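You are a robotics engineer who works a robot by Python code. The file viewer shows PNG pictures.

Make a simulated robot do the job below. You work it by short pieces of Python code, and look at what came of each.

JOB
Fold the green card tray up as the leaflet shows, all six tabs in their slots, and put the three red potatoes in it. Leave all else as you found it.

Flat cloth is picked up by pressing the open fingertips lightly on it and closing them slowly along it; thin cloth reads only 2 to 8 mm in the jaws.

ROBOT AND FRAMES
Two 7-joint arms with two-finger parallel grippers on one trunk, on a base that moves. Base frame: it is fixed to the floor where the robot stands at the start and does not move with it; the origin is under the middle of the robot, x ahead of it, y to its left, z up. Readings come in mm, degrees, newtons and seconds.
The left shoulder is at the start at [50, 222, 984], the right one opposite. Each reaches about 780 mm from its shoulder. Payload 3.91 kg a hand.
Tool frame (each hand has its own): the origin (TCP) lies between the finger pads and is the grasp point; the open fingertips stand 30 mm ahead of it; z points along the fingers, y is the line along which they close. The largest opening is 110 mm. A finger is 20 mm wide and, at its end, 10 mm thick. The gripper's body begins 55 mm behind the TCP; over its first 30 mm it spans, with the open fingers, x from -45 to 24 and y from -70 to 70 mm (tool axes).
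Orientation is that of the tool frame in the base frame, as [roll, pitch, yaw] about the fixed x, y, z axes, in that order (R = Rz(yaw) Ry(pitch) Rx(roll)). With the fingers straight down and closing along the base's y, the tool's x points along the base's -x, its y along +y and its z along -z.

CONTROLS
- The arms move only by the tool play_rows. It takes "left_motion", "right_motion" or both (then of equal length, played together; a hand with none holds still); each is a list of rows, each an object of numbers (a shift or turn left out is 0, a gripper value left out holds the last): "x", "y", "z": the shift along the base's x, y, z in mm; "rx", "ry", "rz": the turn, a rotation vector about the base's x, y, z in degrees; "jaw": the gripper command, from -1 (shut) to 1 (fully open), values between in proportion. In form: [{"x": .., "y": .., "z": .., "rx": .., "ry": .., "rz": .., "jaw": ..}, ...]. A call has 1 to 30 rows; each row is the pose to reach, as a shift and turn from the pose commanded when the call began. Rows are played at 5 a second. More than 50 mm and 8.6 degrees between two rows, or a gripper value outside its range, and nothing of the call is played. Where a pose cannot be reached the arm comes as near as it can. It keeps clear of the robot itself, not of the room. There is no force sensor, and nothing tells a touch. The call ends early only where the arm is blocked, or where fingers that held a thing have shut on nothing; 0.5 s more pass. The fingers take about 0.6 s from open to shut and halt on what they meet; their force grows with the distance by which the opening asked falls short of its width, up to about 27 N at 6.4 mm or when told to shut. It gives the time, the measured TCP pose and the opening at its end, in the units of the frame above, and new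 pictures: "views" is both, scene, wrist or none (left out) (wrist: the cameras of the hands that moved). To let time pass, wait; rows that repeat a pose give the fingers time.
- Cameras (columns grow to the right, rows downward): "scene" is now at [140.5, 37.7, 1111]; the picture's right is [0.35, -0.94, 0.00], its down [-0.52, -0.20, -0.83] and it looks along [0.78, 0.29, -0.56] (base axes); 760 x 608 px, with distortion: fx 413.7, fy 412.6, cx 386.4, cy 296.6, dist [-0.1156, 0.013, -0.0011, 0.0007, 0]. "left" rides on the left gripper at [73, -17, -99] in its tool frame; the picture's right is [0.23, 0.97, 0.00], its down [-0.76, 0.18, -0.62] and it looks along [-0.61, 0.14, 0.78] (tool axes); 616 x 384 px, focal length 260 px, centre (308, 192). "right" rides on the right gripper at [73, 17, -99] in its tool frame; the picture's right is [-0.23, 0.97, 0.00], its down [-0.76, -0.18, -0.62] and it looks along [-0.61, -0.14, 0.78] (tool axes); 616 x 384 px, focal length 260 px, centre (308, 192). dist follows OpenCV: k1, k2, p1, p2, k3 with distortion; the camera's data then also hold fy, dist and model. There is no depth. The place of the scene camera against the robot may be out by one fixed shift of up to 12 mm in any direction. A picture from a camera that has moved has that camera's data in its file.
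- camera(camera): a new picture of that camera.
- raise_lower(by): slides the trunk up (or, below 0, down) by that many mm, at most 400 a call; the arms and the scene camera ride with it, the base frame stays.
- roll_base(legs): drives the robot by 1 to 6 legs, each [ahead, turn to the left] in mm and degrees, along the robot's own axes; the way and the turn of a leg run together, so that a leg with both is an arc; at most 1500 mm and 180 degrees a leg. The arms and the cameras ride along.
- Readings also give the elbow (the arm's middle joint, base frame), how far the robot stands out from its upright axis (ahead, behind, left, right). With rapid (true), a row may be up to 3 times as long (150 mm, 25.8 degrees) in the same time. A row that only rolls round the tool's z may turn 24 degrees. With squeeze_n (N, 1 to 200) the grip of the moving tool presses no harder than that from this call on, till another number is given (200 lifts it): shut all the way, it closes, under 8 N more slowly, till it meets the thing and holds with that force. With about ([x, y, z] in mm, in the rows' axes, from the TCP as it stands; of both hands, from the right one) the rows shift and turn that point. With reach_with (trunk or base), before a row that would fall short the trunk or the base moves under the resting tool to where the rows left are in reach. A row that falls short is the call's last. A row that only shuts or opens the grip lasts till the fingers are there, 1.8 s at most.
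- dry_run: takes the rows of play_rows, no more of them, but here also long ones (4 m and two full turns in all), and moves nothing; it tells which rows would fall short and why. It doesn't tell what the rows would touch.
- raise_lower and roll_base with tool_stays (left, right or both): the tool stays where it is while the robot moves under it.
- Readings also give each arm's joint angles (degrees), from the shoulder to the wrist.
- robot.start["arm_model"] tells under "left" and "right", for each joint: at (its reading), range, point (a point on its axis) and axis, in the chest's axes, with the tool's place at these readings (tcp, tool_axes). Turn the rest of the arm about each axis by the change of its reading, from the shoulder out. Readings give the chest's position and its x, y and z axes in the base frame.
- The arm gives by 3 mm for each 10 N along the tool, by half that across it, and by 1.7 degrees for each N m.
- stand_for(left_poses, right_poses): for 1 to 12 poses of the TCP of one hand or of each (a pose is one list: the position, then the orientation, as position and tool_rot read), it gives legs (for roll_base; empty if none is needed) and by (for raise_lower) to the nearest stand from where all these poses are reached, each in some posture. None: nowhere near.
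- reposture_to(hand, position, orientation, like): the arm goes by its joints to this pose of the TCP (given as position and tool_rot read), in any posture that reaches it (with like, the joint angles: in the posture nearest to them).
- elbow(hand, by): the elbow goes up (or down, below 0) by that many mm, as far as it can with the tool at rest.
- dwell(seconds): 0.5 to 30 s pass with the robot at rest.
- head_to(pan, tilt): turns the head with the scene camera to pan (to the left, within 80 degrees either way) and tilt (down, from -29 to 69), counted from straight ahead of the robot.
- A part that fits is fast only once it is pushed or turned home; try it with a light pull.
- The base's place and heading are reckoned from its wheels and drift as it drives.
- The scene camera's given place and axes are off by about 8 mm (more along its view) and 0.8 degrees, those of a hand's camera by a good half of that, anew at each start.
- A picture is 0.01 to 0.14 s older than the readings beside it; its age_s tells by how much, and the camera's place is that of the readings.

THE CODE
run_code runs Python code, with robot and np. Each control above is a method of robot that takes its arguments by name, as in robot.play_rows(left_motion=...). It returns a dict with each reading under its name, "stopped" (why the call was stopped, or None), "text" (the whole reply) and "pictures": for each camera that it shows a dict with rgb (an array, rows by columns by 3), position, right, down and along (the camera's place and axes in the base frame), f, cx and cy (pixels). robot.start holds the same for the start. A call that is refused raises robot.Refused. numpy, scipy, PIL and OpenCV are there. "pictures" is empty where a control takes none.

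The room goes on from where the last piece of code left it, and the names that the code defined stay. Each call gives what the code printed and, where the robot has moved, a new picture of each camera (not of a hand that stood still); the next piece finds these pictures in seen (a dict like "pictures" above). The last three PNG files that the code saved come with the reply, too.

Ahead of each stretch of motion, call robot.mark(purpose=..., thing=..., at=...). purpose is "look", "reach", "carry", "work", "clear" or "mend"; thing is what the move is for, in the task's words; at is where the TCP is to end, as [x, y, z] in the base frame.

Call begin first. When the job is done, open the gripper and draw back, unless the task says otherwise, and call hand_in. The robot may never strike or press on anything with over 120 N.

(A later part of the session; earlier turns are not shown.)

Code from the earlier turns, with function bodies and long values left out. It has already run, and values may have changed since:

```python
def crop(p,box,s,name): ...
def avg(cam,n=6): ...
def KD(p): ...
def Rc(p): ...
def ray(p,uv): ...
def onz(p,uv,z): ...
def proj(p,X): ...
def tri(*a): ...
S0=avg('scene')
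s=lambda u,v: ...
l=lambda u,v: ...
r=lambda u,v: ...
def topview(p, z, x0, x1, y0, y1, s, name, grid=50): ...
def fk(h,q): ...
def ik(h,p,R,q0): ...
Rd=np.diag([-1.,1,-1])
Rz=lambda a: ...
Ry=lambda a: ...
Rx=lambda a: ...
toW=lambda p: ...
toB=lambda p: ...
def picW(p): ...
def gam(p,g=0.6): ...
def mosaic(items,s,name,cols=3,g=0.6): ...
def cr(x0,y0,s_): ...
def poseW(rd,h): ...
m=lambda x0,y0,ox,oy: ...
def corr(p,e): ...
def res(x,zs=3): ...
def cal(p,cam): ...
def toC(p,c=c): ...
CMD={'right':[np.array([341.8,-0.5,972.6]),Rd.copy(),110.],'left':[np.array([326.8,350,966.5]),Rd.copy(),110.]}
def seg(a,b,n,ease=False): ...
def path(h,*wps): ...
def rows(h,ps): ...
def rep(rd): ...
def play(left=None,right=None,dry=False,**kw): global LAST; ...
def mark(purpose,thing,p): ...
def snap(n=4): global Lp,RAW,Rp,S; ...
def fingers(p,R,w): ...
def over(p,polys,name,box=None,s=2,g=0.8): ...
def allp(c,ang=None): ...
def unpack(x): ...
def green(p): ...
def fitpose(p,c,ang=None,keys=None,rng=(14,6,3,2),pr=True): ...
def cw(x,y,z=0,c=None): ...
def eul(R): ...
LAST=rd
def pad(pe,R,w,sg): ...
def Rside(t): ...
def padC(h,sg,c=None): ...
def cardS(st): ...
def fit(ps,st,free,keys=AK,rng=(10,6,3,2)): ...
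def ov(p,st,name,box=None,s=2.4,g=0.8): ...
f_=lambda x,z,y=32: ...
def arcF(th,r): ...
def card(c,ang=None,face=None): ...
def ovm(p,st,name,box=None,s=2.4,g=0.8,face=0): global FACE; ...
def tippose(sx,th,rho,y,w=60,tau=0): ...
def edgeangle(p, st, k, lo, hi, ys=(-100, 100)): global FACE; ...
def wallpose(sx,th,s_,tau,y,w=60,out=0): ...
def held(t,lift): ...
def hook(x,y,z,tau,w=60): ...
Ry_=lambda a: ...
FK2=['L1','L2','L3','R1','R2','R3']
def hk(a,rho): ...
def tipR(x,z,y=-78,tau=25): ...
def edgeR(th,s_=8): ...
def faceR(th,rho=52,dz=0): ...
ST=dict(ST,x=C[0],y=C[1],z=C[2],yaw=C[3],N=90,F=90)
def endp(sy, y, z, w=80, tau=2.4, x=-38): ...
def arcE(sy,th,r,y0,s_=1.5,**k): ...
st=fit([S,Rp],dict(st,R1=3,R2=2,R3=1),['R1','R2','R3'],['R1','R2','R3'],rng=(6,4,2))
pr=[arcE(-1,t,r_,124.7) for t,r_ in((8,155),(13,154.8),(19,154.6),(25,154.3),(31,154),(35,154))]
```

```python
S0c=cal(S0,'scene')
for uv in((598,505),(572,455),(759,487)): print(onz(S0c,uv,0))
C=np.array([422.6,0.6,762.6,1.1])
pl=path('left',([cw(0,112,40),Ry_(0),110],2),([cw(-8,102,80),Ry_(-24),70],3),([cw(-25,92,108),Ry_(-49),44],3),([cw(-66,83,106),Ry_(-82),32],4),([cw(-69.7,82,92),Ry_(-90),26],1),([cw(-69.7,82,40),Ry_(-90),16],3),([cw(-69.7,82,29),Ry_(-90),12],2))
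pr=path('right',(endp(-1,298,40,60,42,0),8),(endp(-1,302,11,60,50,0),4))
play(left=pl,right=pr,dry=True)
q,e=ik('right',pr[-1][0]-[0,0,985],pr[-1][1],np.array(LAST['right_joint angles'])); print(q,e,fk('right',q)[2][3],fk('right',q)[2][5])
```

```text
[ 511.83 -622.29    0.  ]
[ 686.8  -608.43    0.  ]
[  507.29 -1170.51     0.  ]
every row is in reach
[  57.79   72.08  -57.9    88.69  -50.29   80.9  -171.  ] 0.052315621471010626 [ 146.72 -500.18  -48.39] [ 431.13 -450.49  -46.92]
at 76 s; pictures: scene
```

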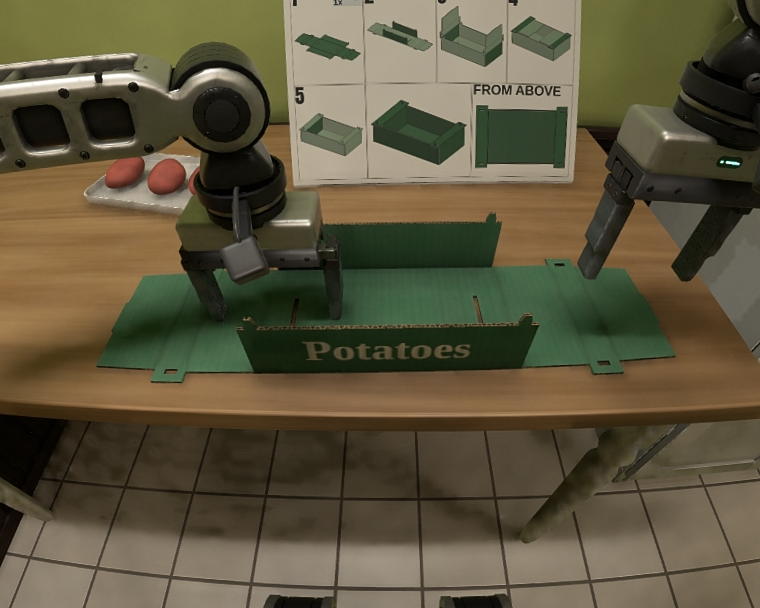

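```python
pr=path('right',(endp(-1,298,40,60,37,0),8),(endp(-1,300,9,60,45,0),4))
gl=[cw(-69.7,82,29),Ry_(-90),0]
mark('reach','near long wall of the tray',gl[0]); rd=play(left=pl+[gl,gl],right=pr); snap(3)
st=fit([S],dict(ST),['x','y','yaw'],FK2,rng=(6,4,2)); ovm(Lp,st,'b.png'); ovm(Rp,st,'c.png')
```

```text
left [353.11  81.54 793.1 ] err [1.77 0.29 1.5 ] rot [-0.2  0.1 -0.1] w 2.1 [ 95.  33. -95. 119.  92. -86.  -4.]
right [ 429.33 -299.69  812.8 ] err [ 0.97 -0.35 -1.23] rot [-0.2 -0.1 -0.2] w 59.7 [  80.   74.  -84.   92.  -49.   75. -171.]
t 81.1 stopped None chest [ -0.67   0.48 984.3 ]
fit {'x': 423.9, 'y': 0.4, 'yaw': 1.0} [148] 0.26
at 81 s; pictures: scene, right, left, b.png, c.png
```

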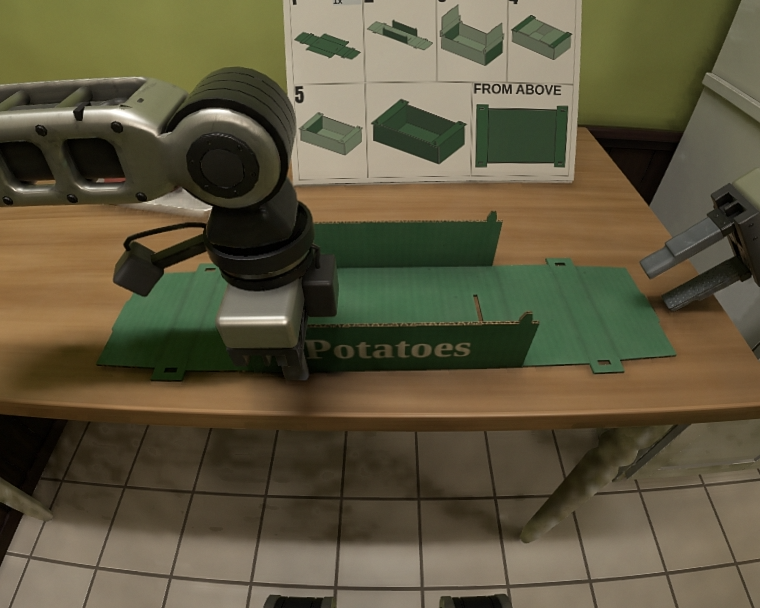

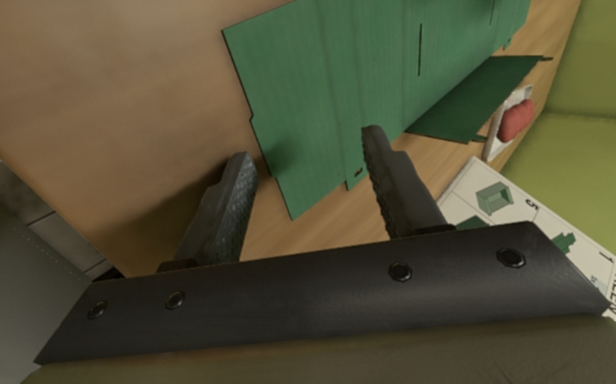

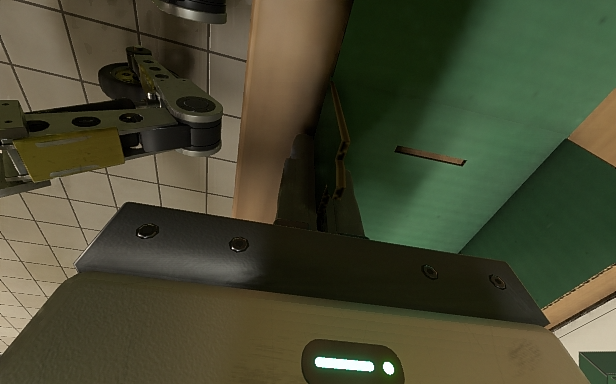

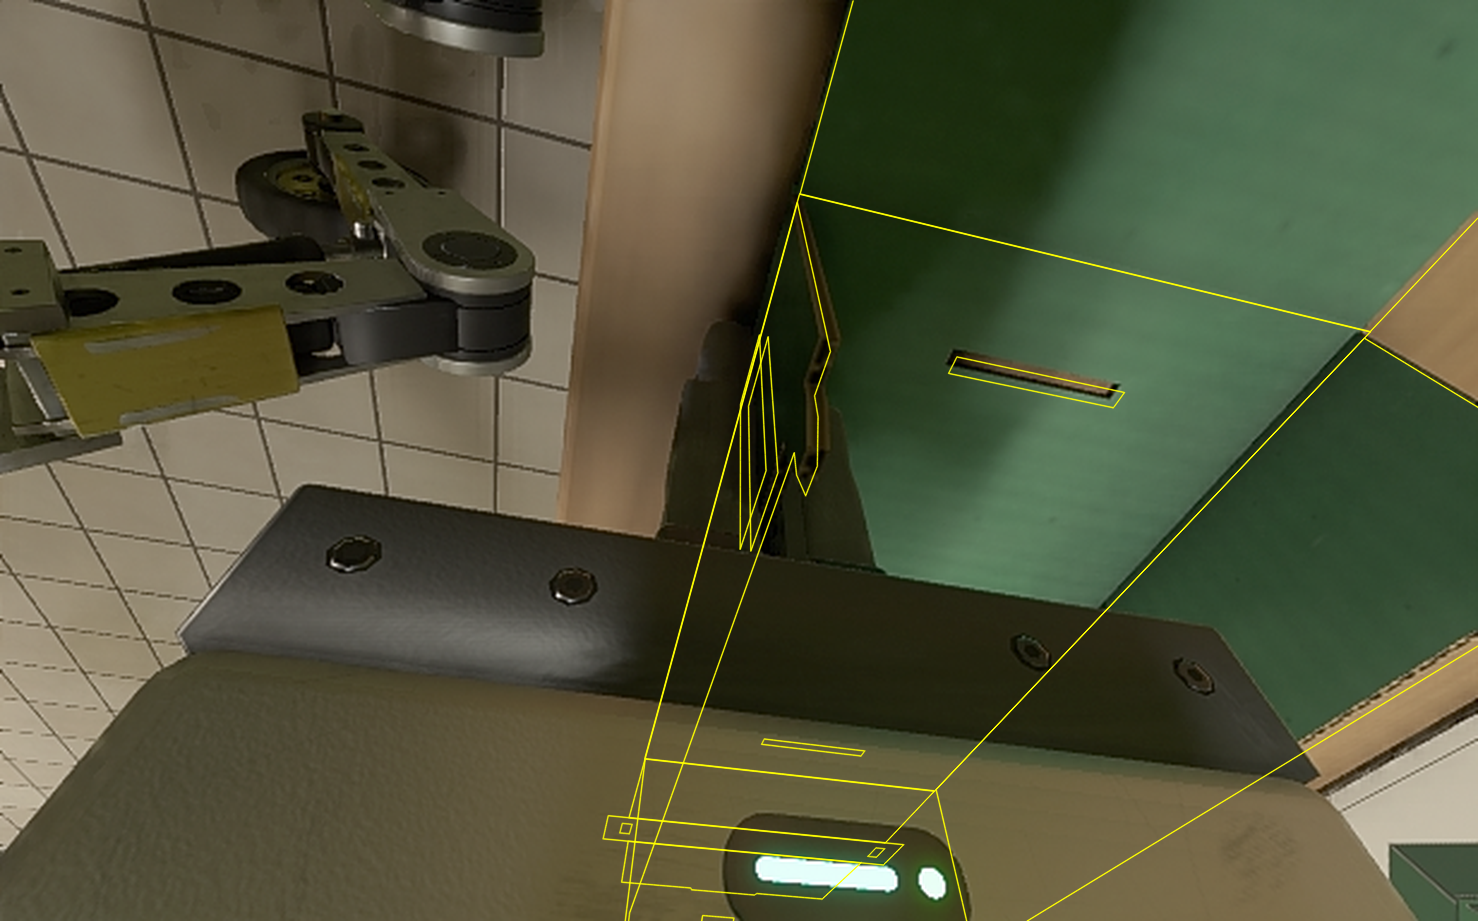

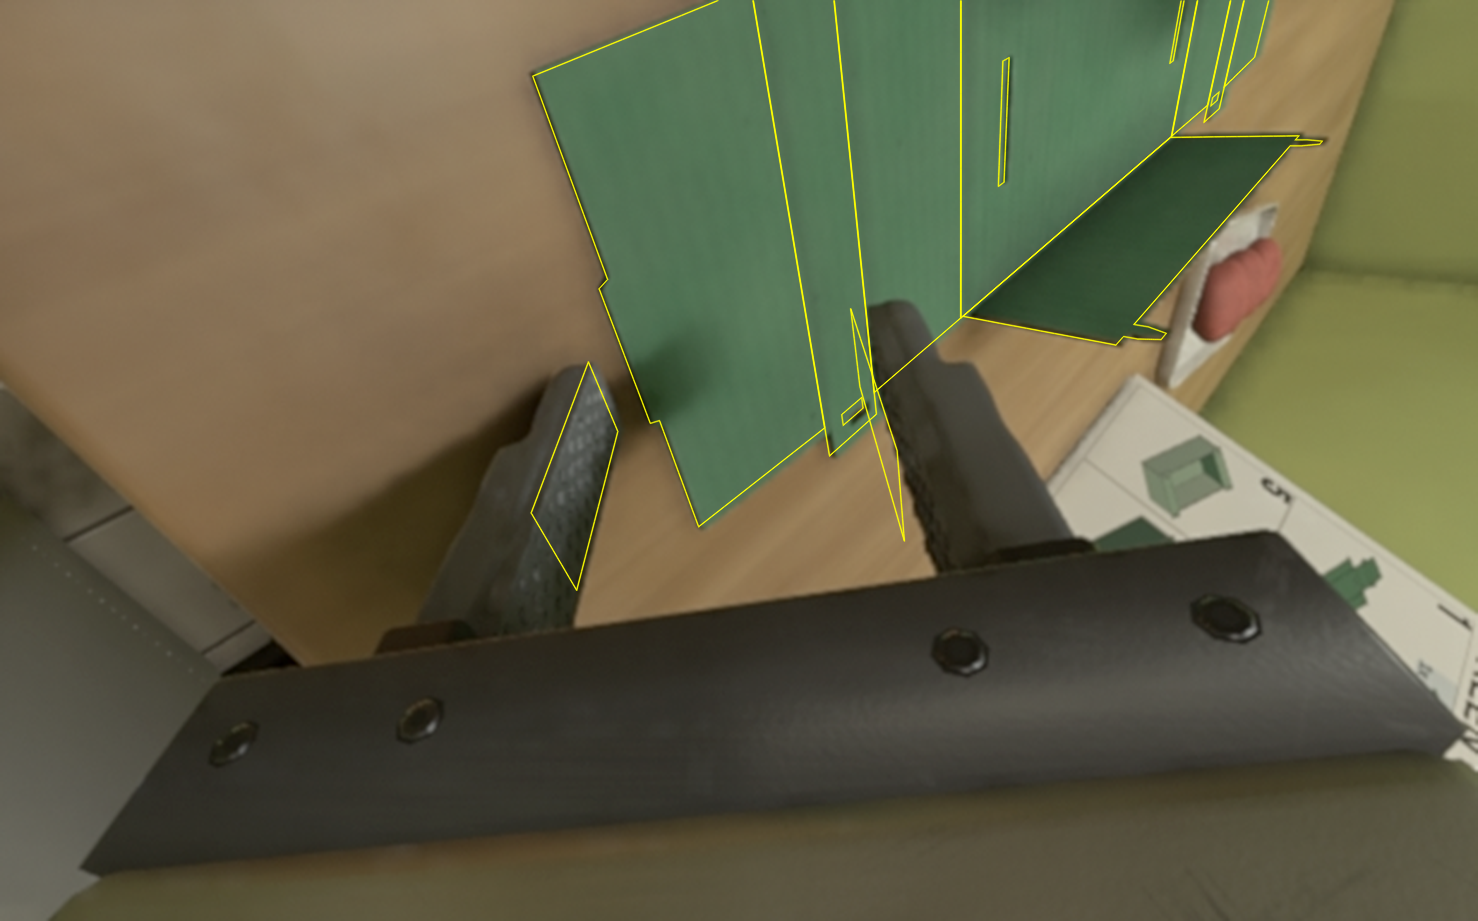

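```python
def pitched(a,dz=0): return [cw(*(np.array([0,260,0])+Rx(-a)@np.array([-69.7,82-260,30.2+dz]))),Rz(C[3])@Rx(-a)@Rz(-90)@Rd,0]
pl=[pitched(a) for a in(1,3,5)]
mark('carry','green card tray',pl[-1][0]); rd=play(left=pl); snap(3)
st=fit([S,Rp],dict(ST,x=423.5,y=2,z=762.6+20,rx=-5,ry=2),['x','y','z','yaw','rx','ry'],['R1','R2','R3','F'],rng=(10,6,4,2)); ov(S,st,'a.png',(400,150,760,420),4); ov(Rp,st,'c.png')
print([toC(v,C) for v in cardS(st)['R3'][3:5]])
```

```text
left [351.65  85.45 807.5 ] err [ 0.38  0.89 -0.7 ] rot [ 0.1   0.2  -0.02] w 2.1 [ 95.  37. -92. 121.  94. -84.  -5.]
right [ 428.94 -299.86  813.3 ] err [ 0.58 -0.51 -0.73] rot [-0.2 -0.1 -0.2] w 59.7 [  80.   74.  -84.   92.  -49.   75. -171.]
t 82.1 stopped None chest [ -0.54   0.54 984.3 ]
fit {'x': 423.6, 'y': 2.4, 'z': 781.2, 'yaw': 1.1, 'rx': -4.2, 'ry': 2.5} [133, 114] 0.58
[array([ -18.26, -283.86,   40.32]), array([  21.71, -283.88,   38.6 ])]
at 82 s; pictures: scene, left, a.png, c.png
```

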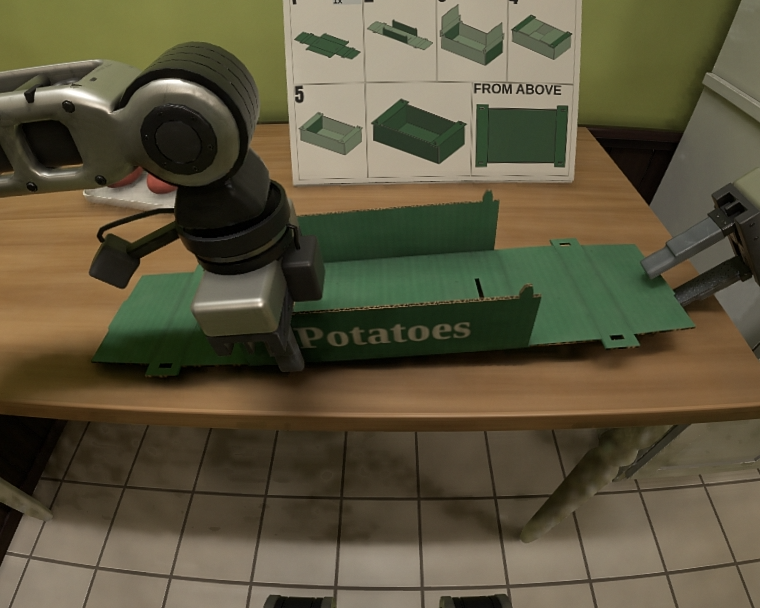

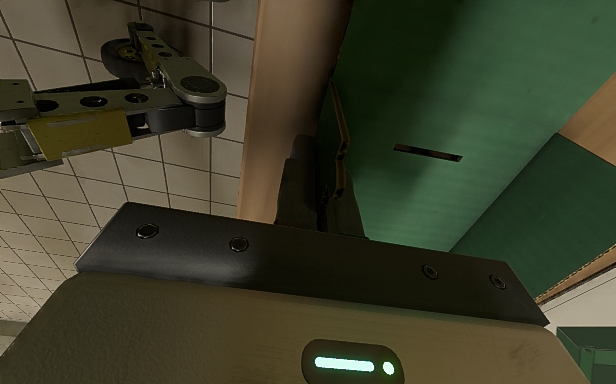

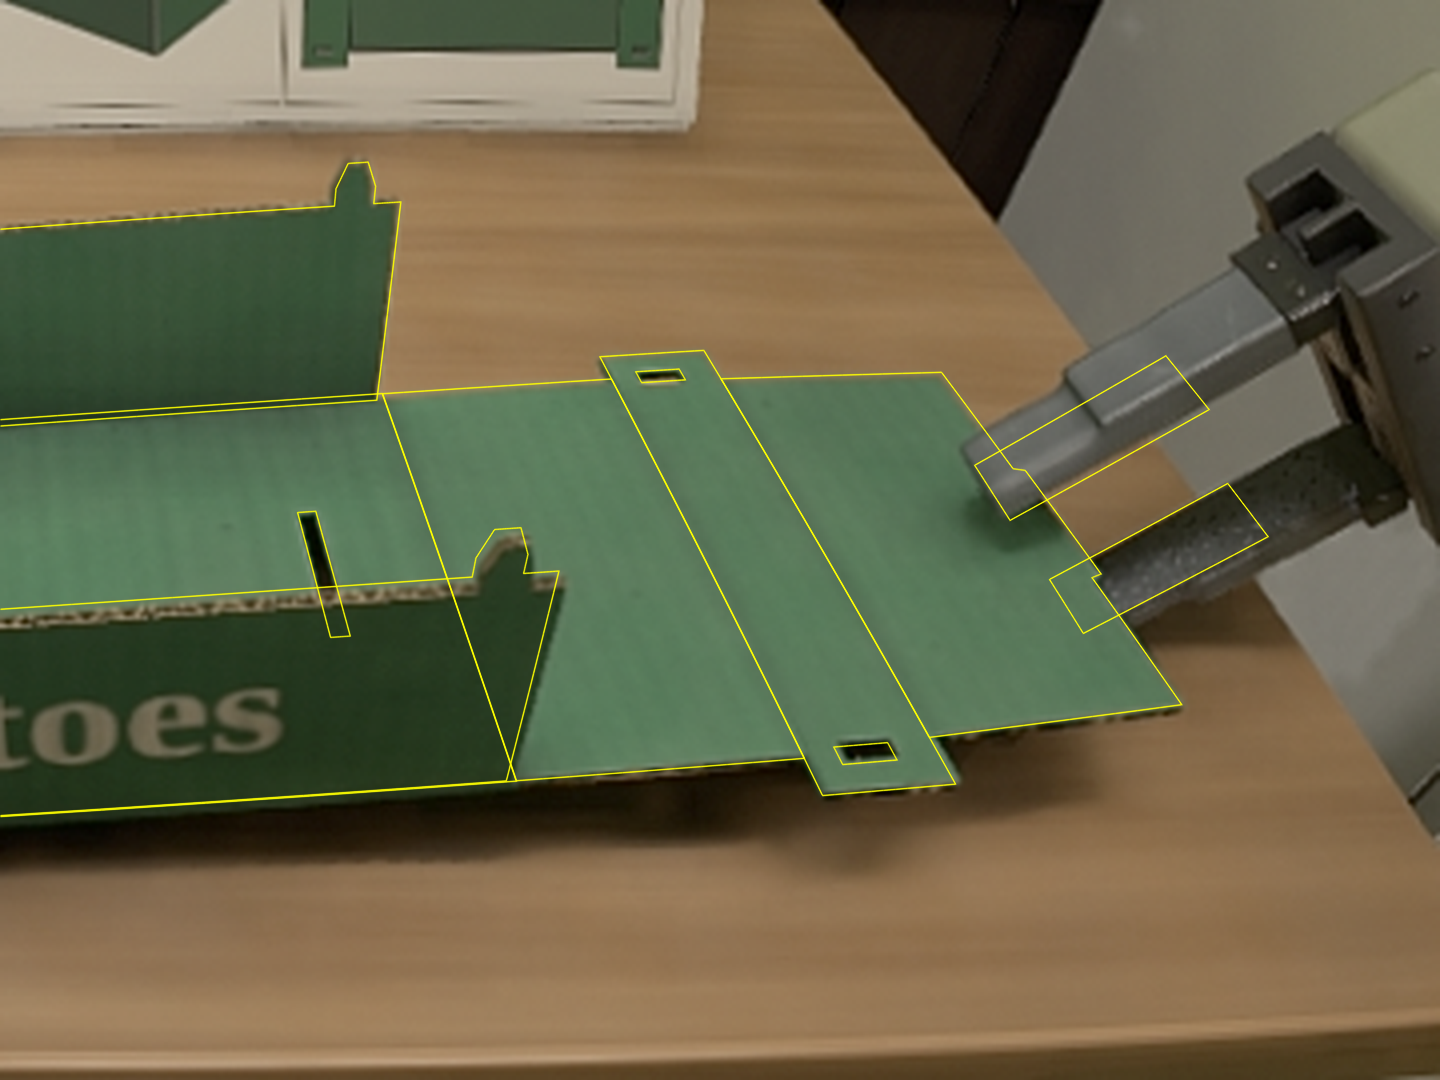

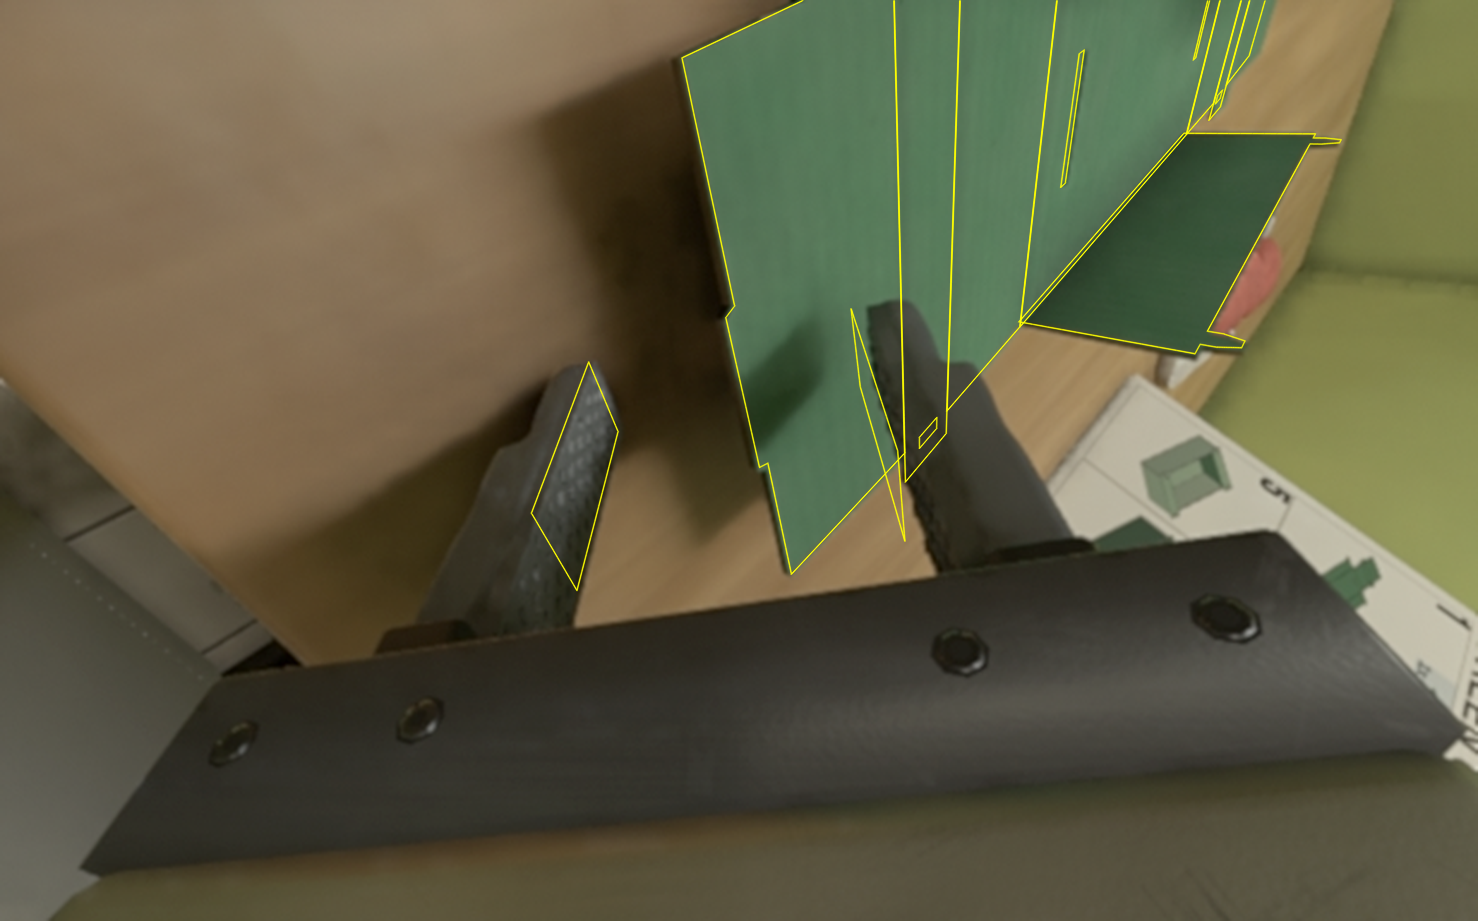

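```python
C=np.array([423.3,0.5,762.6,1.1]); Cg=np.array([422.6,0.6,762.6,1.1])
def pitched(a,dz=0): return [cw(*(np.array([0,260,0])+Rx(-a)@np.array([-69.7,82-260,30.2+dz])),c=Cg),Rz(Cg[3])@Rx(-a)@Rz(-90)@Rd,0]
def edgeE(sy,th,tau,s_=20,w=60,x=0):
    t=np.radians(th); ta=np.radians(tau)
    return endp(sy,124.3+161.7*np.cos(t)+1.25*np.sin(t)-s_*np.sin(ta),-1.25+161.7*np.sin(t)-1.25*np.cos(t)-s_*np.cos(ta),w,tau,x)
pr=seg(CMD['right'],edgeE(-1,9.3,45),3); pr+=[pr[-1]]*3
pl=[pitched(5),pitched(4.8),pitched(3.5),pitched(1.8),pitched(0.3),pitched(0,-3),pitched(0,-6.5)]
pr+=[edgeE(-1,t,ta) for t,ta in((12,45),(19,44),(28,41),(38,35),(48,27),(58,19),(68,11),(77,3),(84,0))]
mark('work','right end wall of the tray',pr[-1][0]); rd=play(left=pl,right=pr); snap(3)
st=fit([S],dict(ST,x=423.3,R1=81,R2=4,R3=2.5),['x','y','yaw'],['L1','L2','L3','N','F'],rng=(4,2)); print(padC('right',-1))
ovm(S,st,'a.png',(400,120,700,400),4.5); ovm(Rp,st,'c.png')
```

```text
left [351.16  81.77 793.5 ] err [-0.18  0.52  7.2 ] rot [-0.09 -0.3   0.3 ] w 2.1 [ 94.  33. -95. 119.  92. -86.  -3.]
right [ 425.01 -112.56  931.8 ] err [-0.45 -0.64 -0.23] rot [-0.1  0.1  0. ] w 60.4 [ 109.   32.  -88.   98.  -72.  100. -114.]
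t 86.2 stopped None chest [ -1.25   0.39 984.1 ]
fit {'x': 423.6, 'y': 3.6, 'yaw': 1.2} [110] 0.88
[  -0.51 -143.33  139.25]
at 86 s; pictures: scene, right, left, a.png, c.png
```

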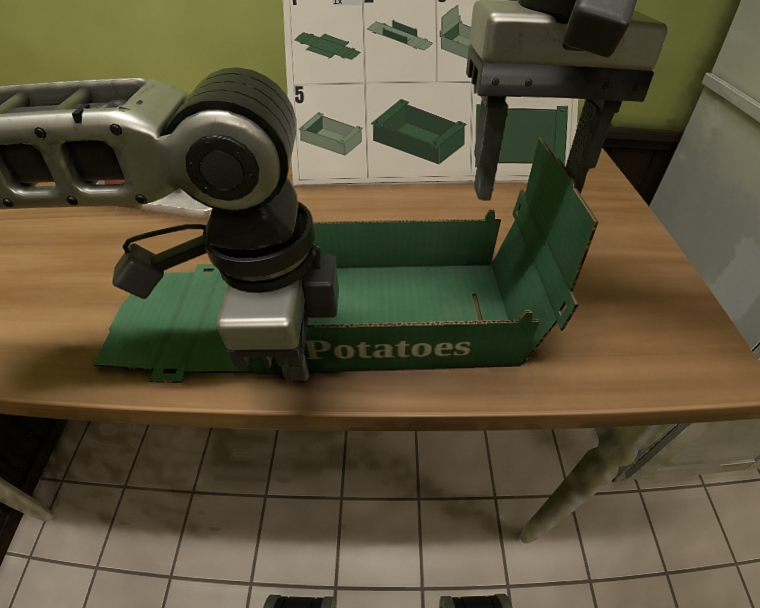

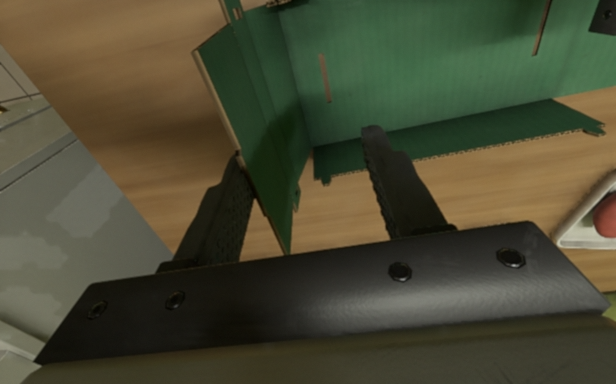

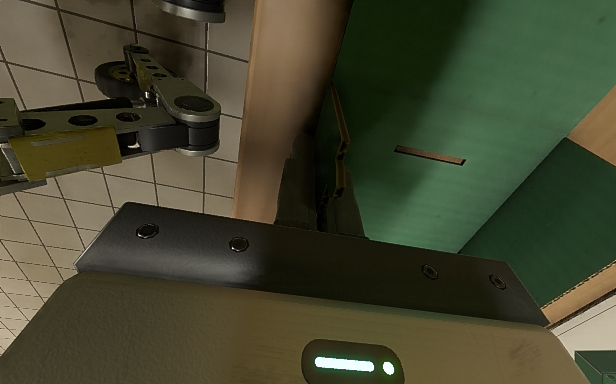

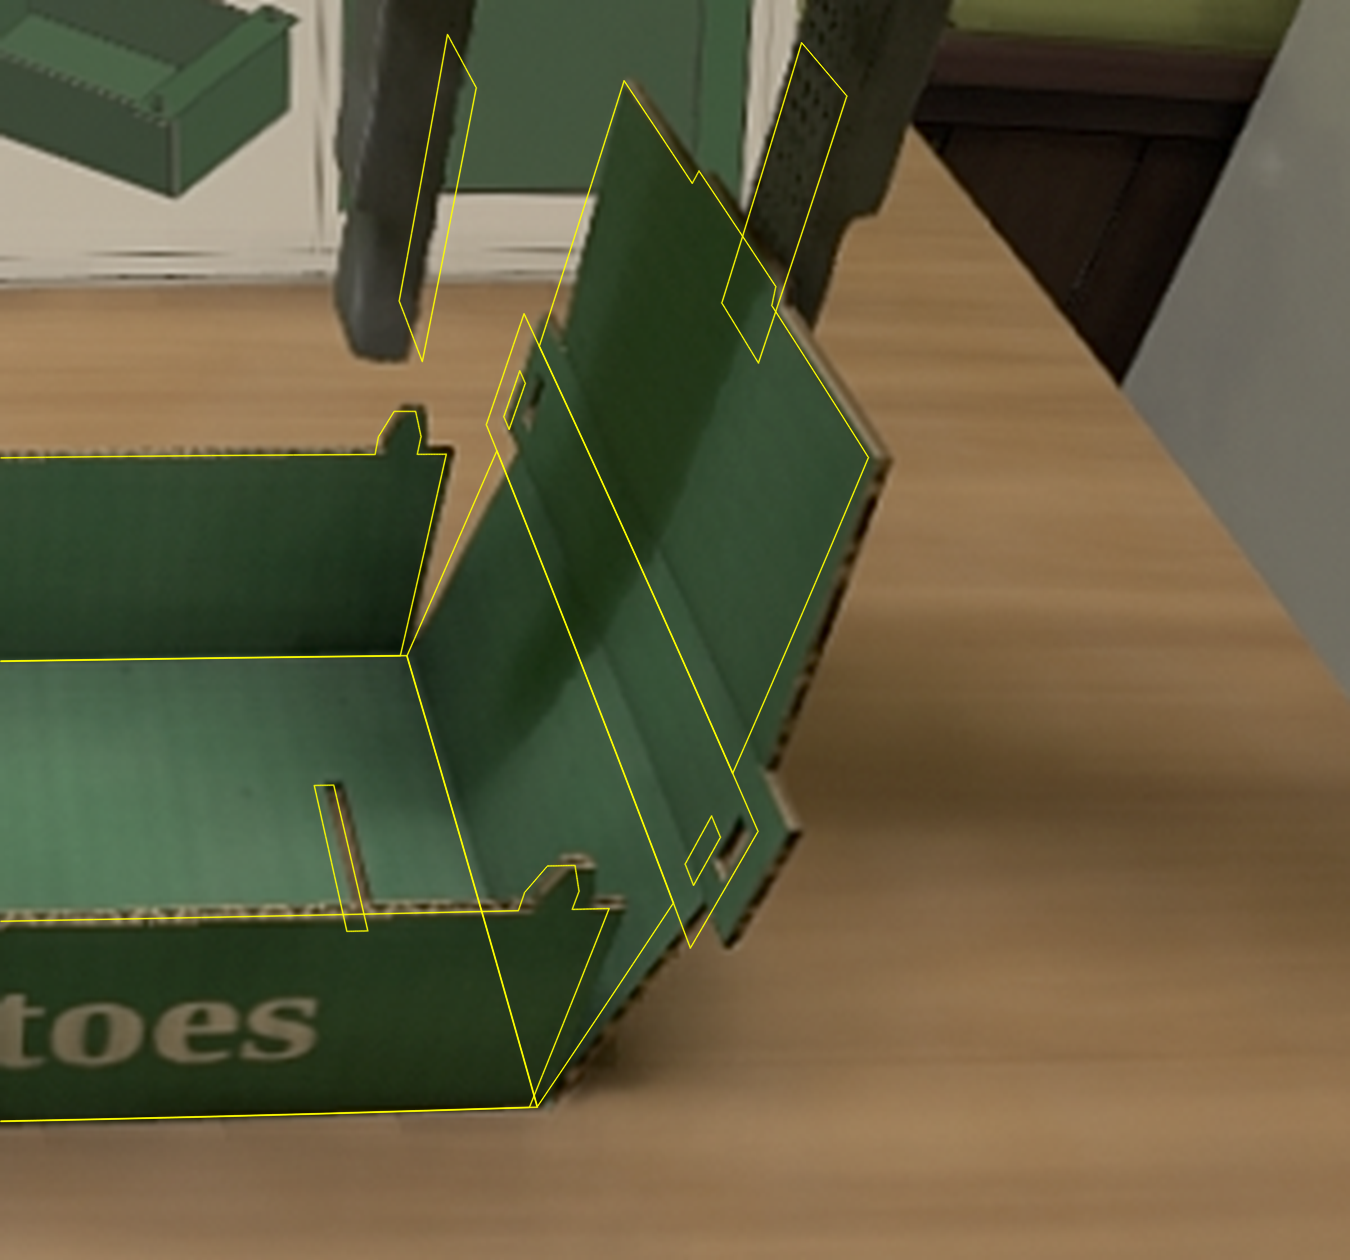

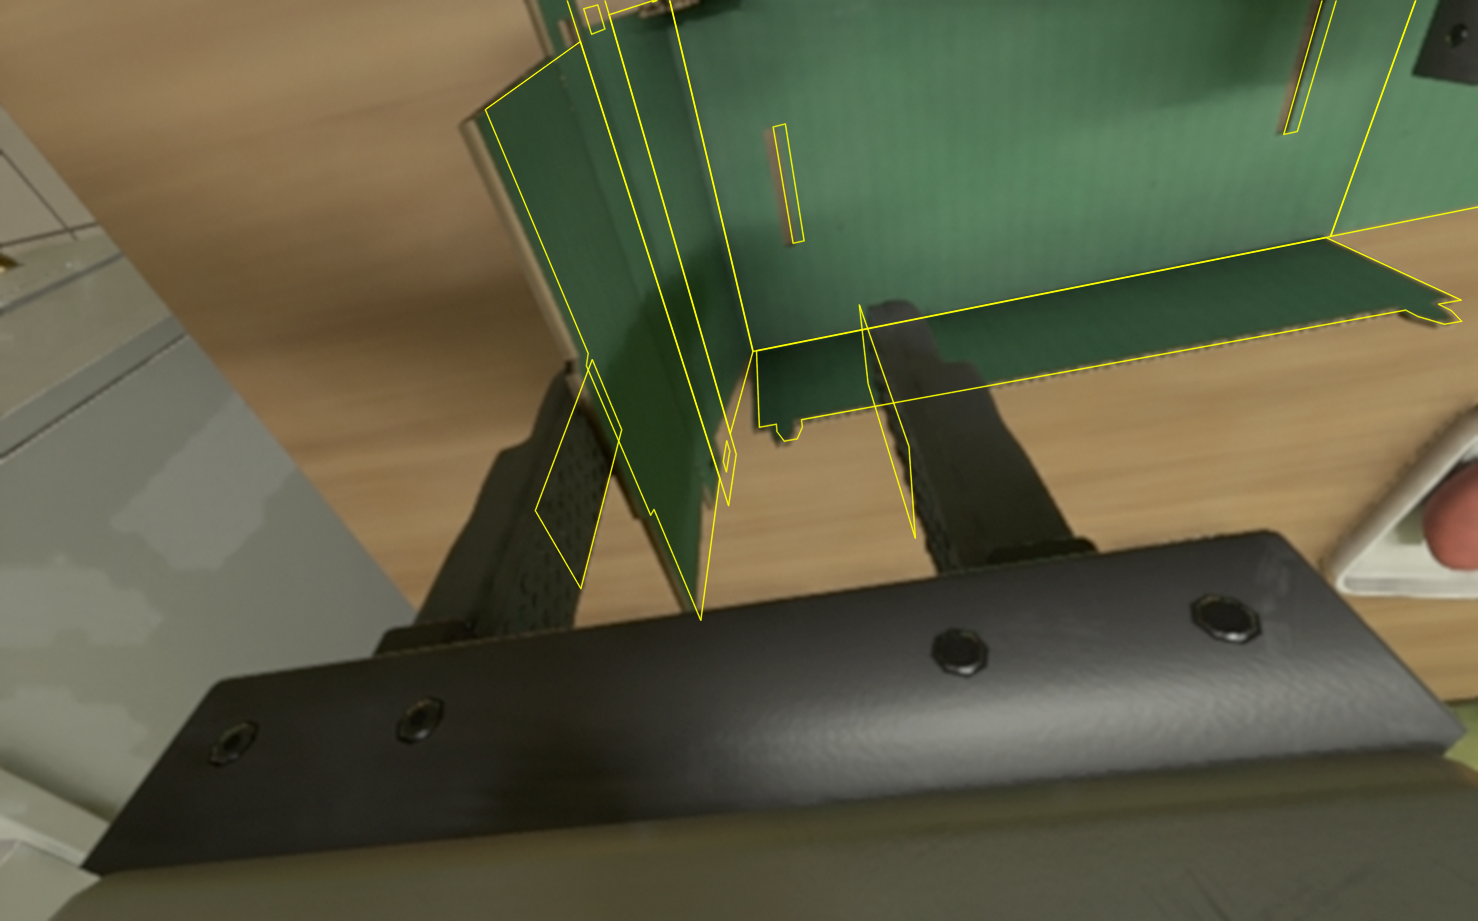

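```python
def rimE(sy,psi,rho=79,w=60,x=0,tau=0):
    t=np.radians(psi); return endp(sy,124.0-rho*np.sin(t)+1.25*np.cos(t),63.5+rho*np.cos(t)+1.25*np.sin(t),w,tau,x)
pr=[rimE(-1,p_,r_,w) for p_,r_,w in((-4,77.5,60),(9,78,56),(22,78.5,50),(34,79,45))]
mark('work','right rim of the tray',pr[-1][0]); rd=play(right=pr); snap(4)
st=dict(ST,x=423.5,y=0.5,yaw=1.2,R1=90,R2=30,R3=6); print(padC('right',-1))
ovm(S,st,'a.png',(400,140,640,380),5.5); ovm(Rp,st,'c.png')
```

```text
left [351.25  81.73 793.5 ] err [-0.08  0.49  7.2 ] rot [-0.19 -0.4   0.4 ] w 2.1 [ 94.  33. -95. 119.  92. -86.  -3.]
right [423.72 -57.95 924.1 ] err [-0.7  -0.1   1.81] rot [-0. -0. -0.] w 45.0 [ 109.   24.  -90.   94.  -72.   97. -110.]
t 87.4 stopped None chest [ -1.28   0.29 984.3 ]
[ -0.7  -80.95 131.5 ]
at 87 s; pictures: scene, right, a.png, c.png
```

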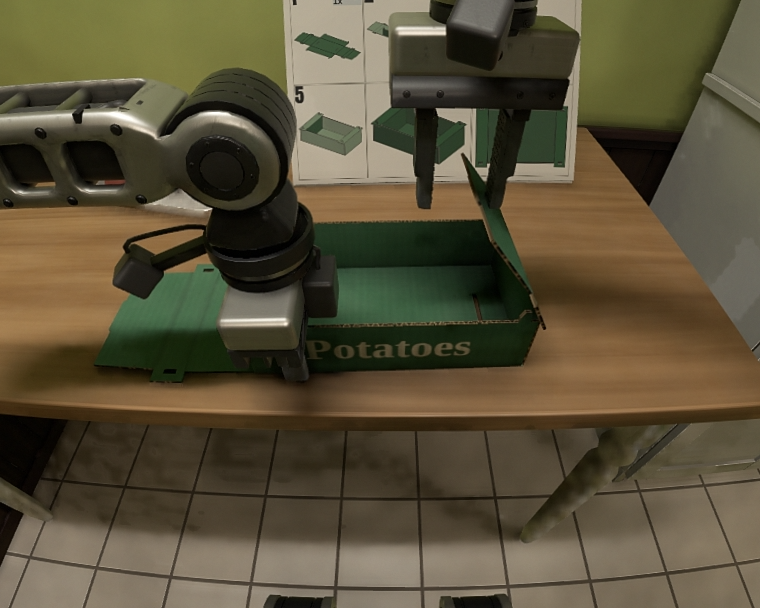

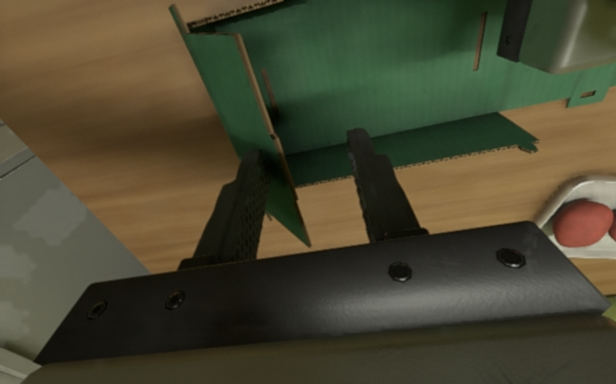

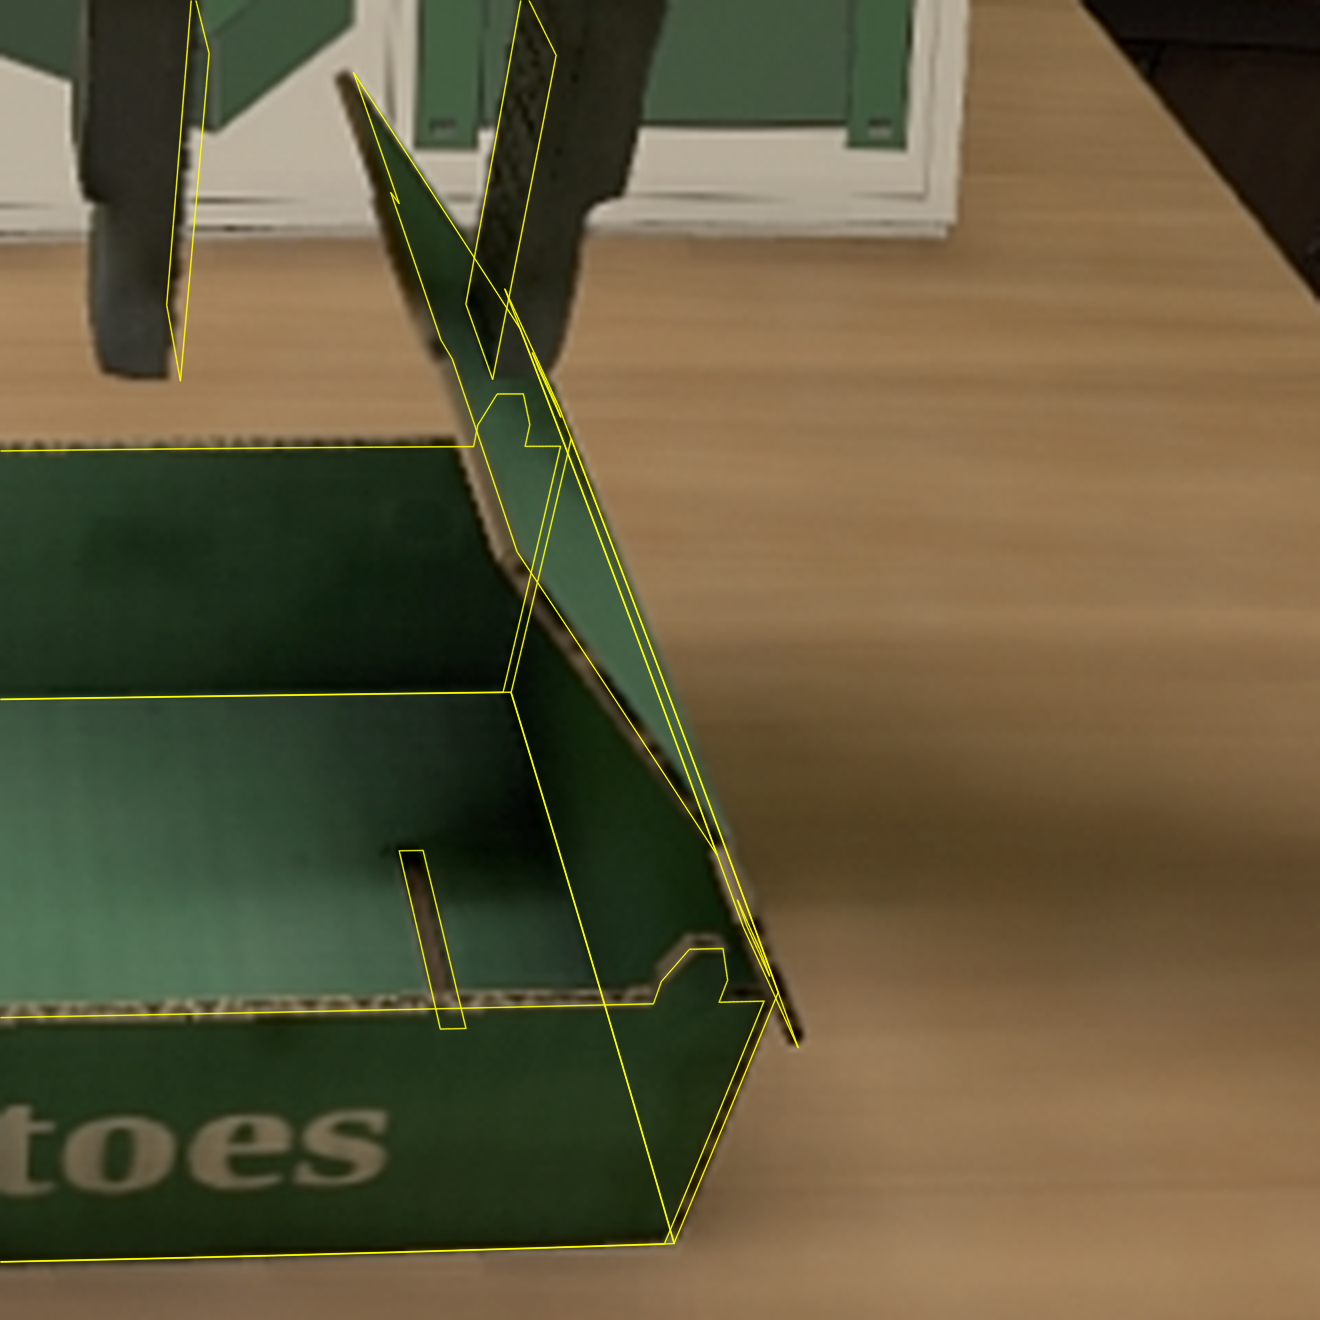

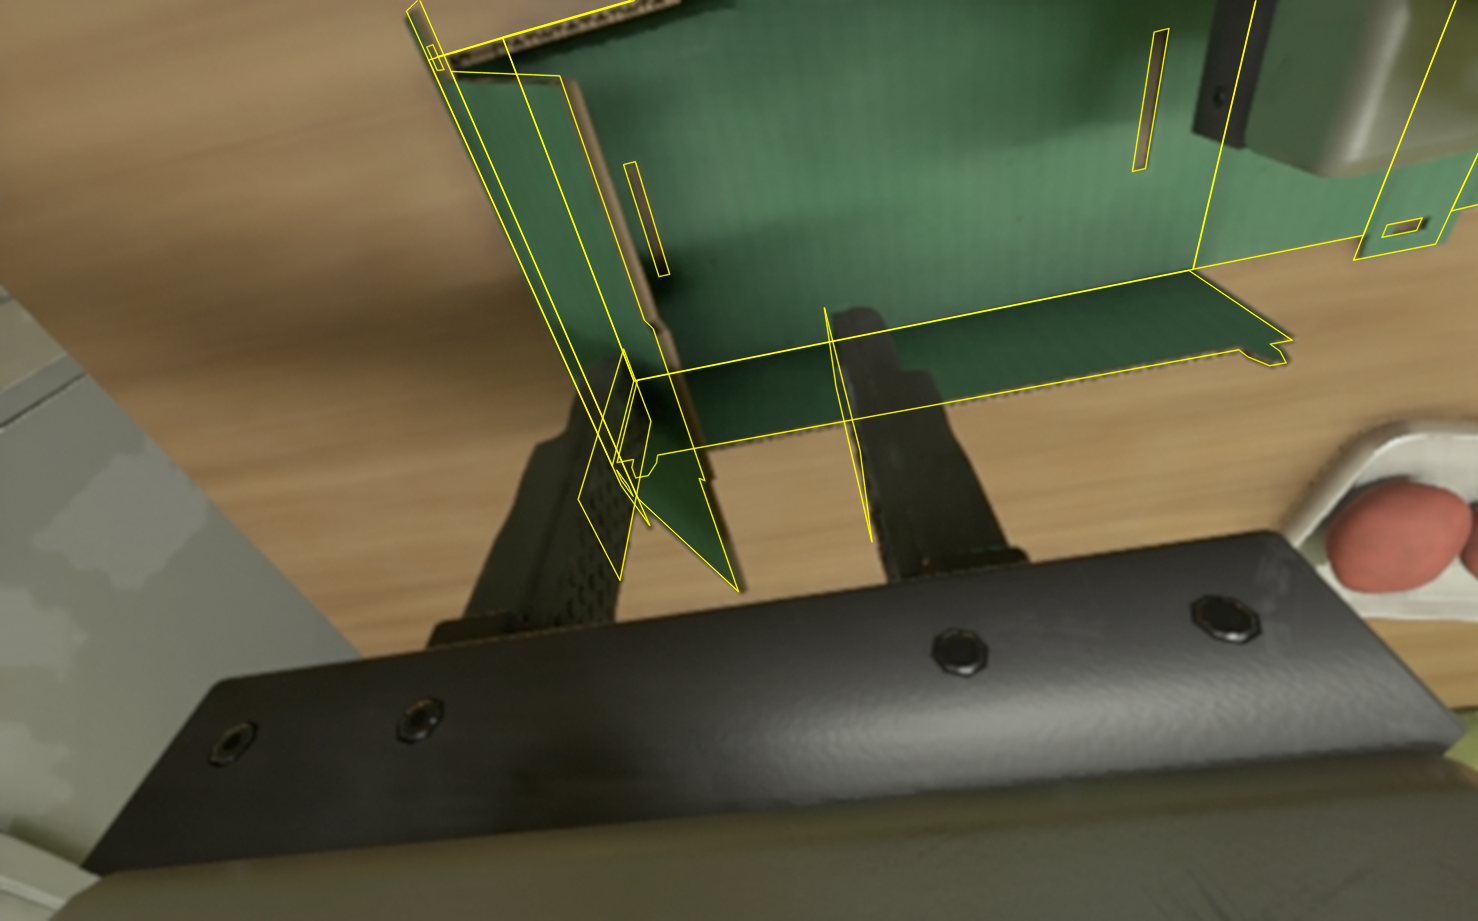

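```python
pr=[rimE(-1,p_,r_,w) for p_,r_,w in((44,79.3,42),(52,79.6,38),(59,80,35),(65,80.3,32))]
mark('work','right rim of the tray',pr[-1][0]); rd=play(right=pr); snap(6)
st=dict(st,R1=90,R2=60,R3=7); print(padC('right',-1))
crop(gam(S),(440,180,570,350),8,'a.png'); ovm(Rp,st,'c.png'); crop(gam(Rp),(100,0,320,240),5,'b.png')
```

```text
left [351.25  81.73 793.5 ] err [-0.08  0.49  7.2 ] rot [-0.29 -0.31  0.3 ] w 2.1 [ 94.  33. -95. 119.  92. -86.  -3.]
right [424.38 -35.09 891.3 ] err [0.4  0.15 0.13] rot [-0.2 -0.1 -0. ] w 32.3 [ 106.   20.  -91.   94.  -75.   93. -107.]
t 88.4 stopped None chest [ -1.21   0.48 984.2 ]
[  0.45 -51.86  98.76]
at 88 s; pictures: scene, right, a.png, c.png, b.png
```

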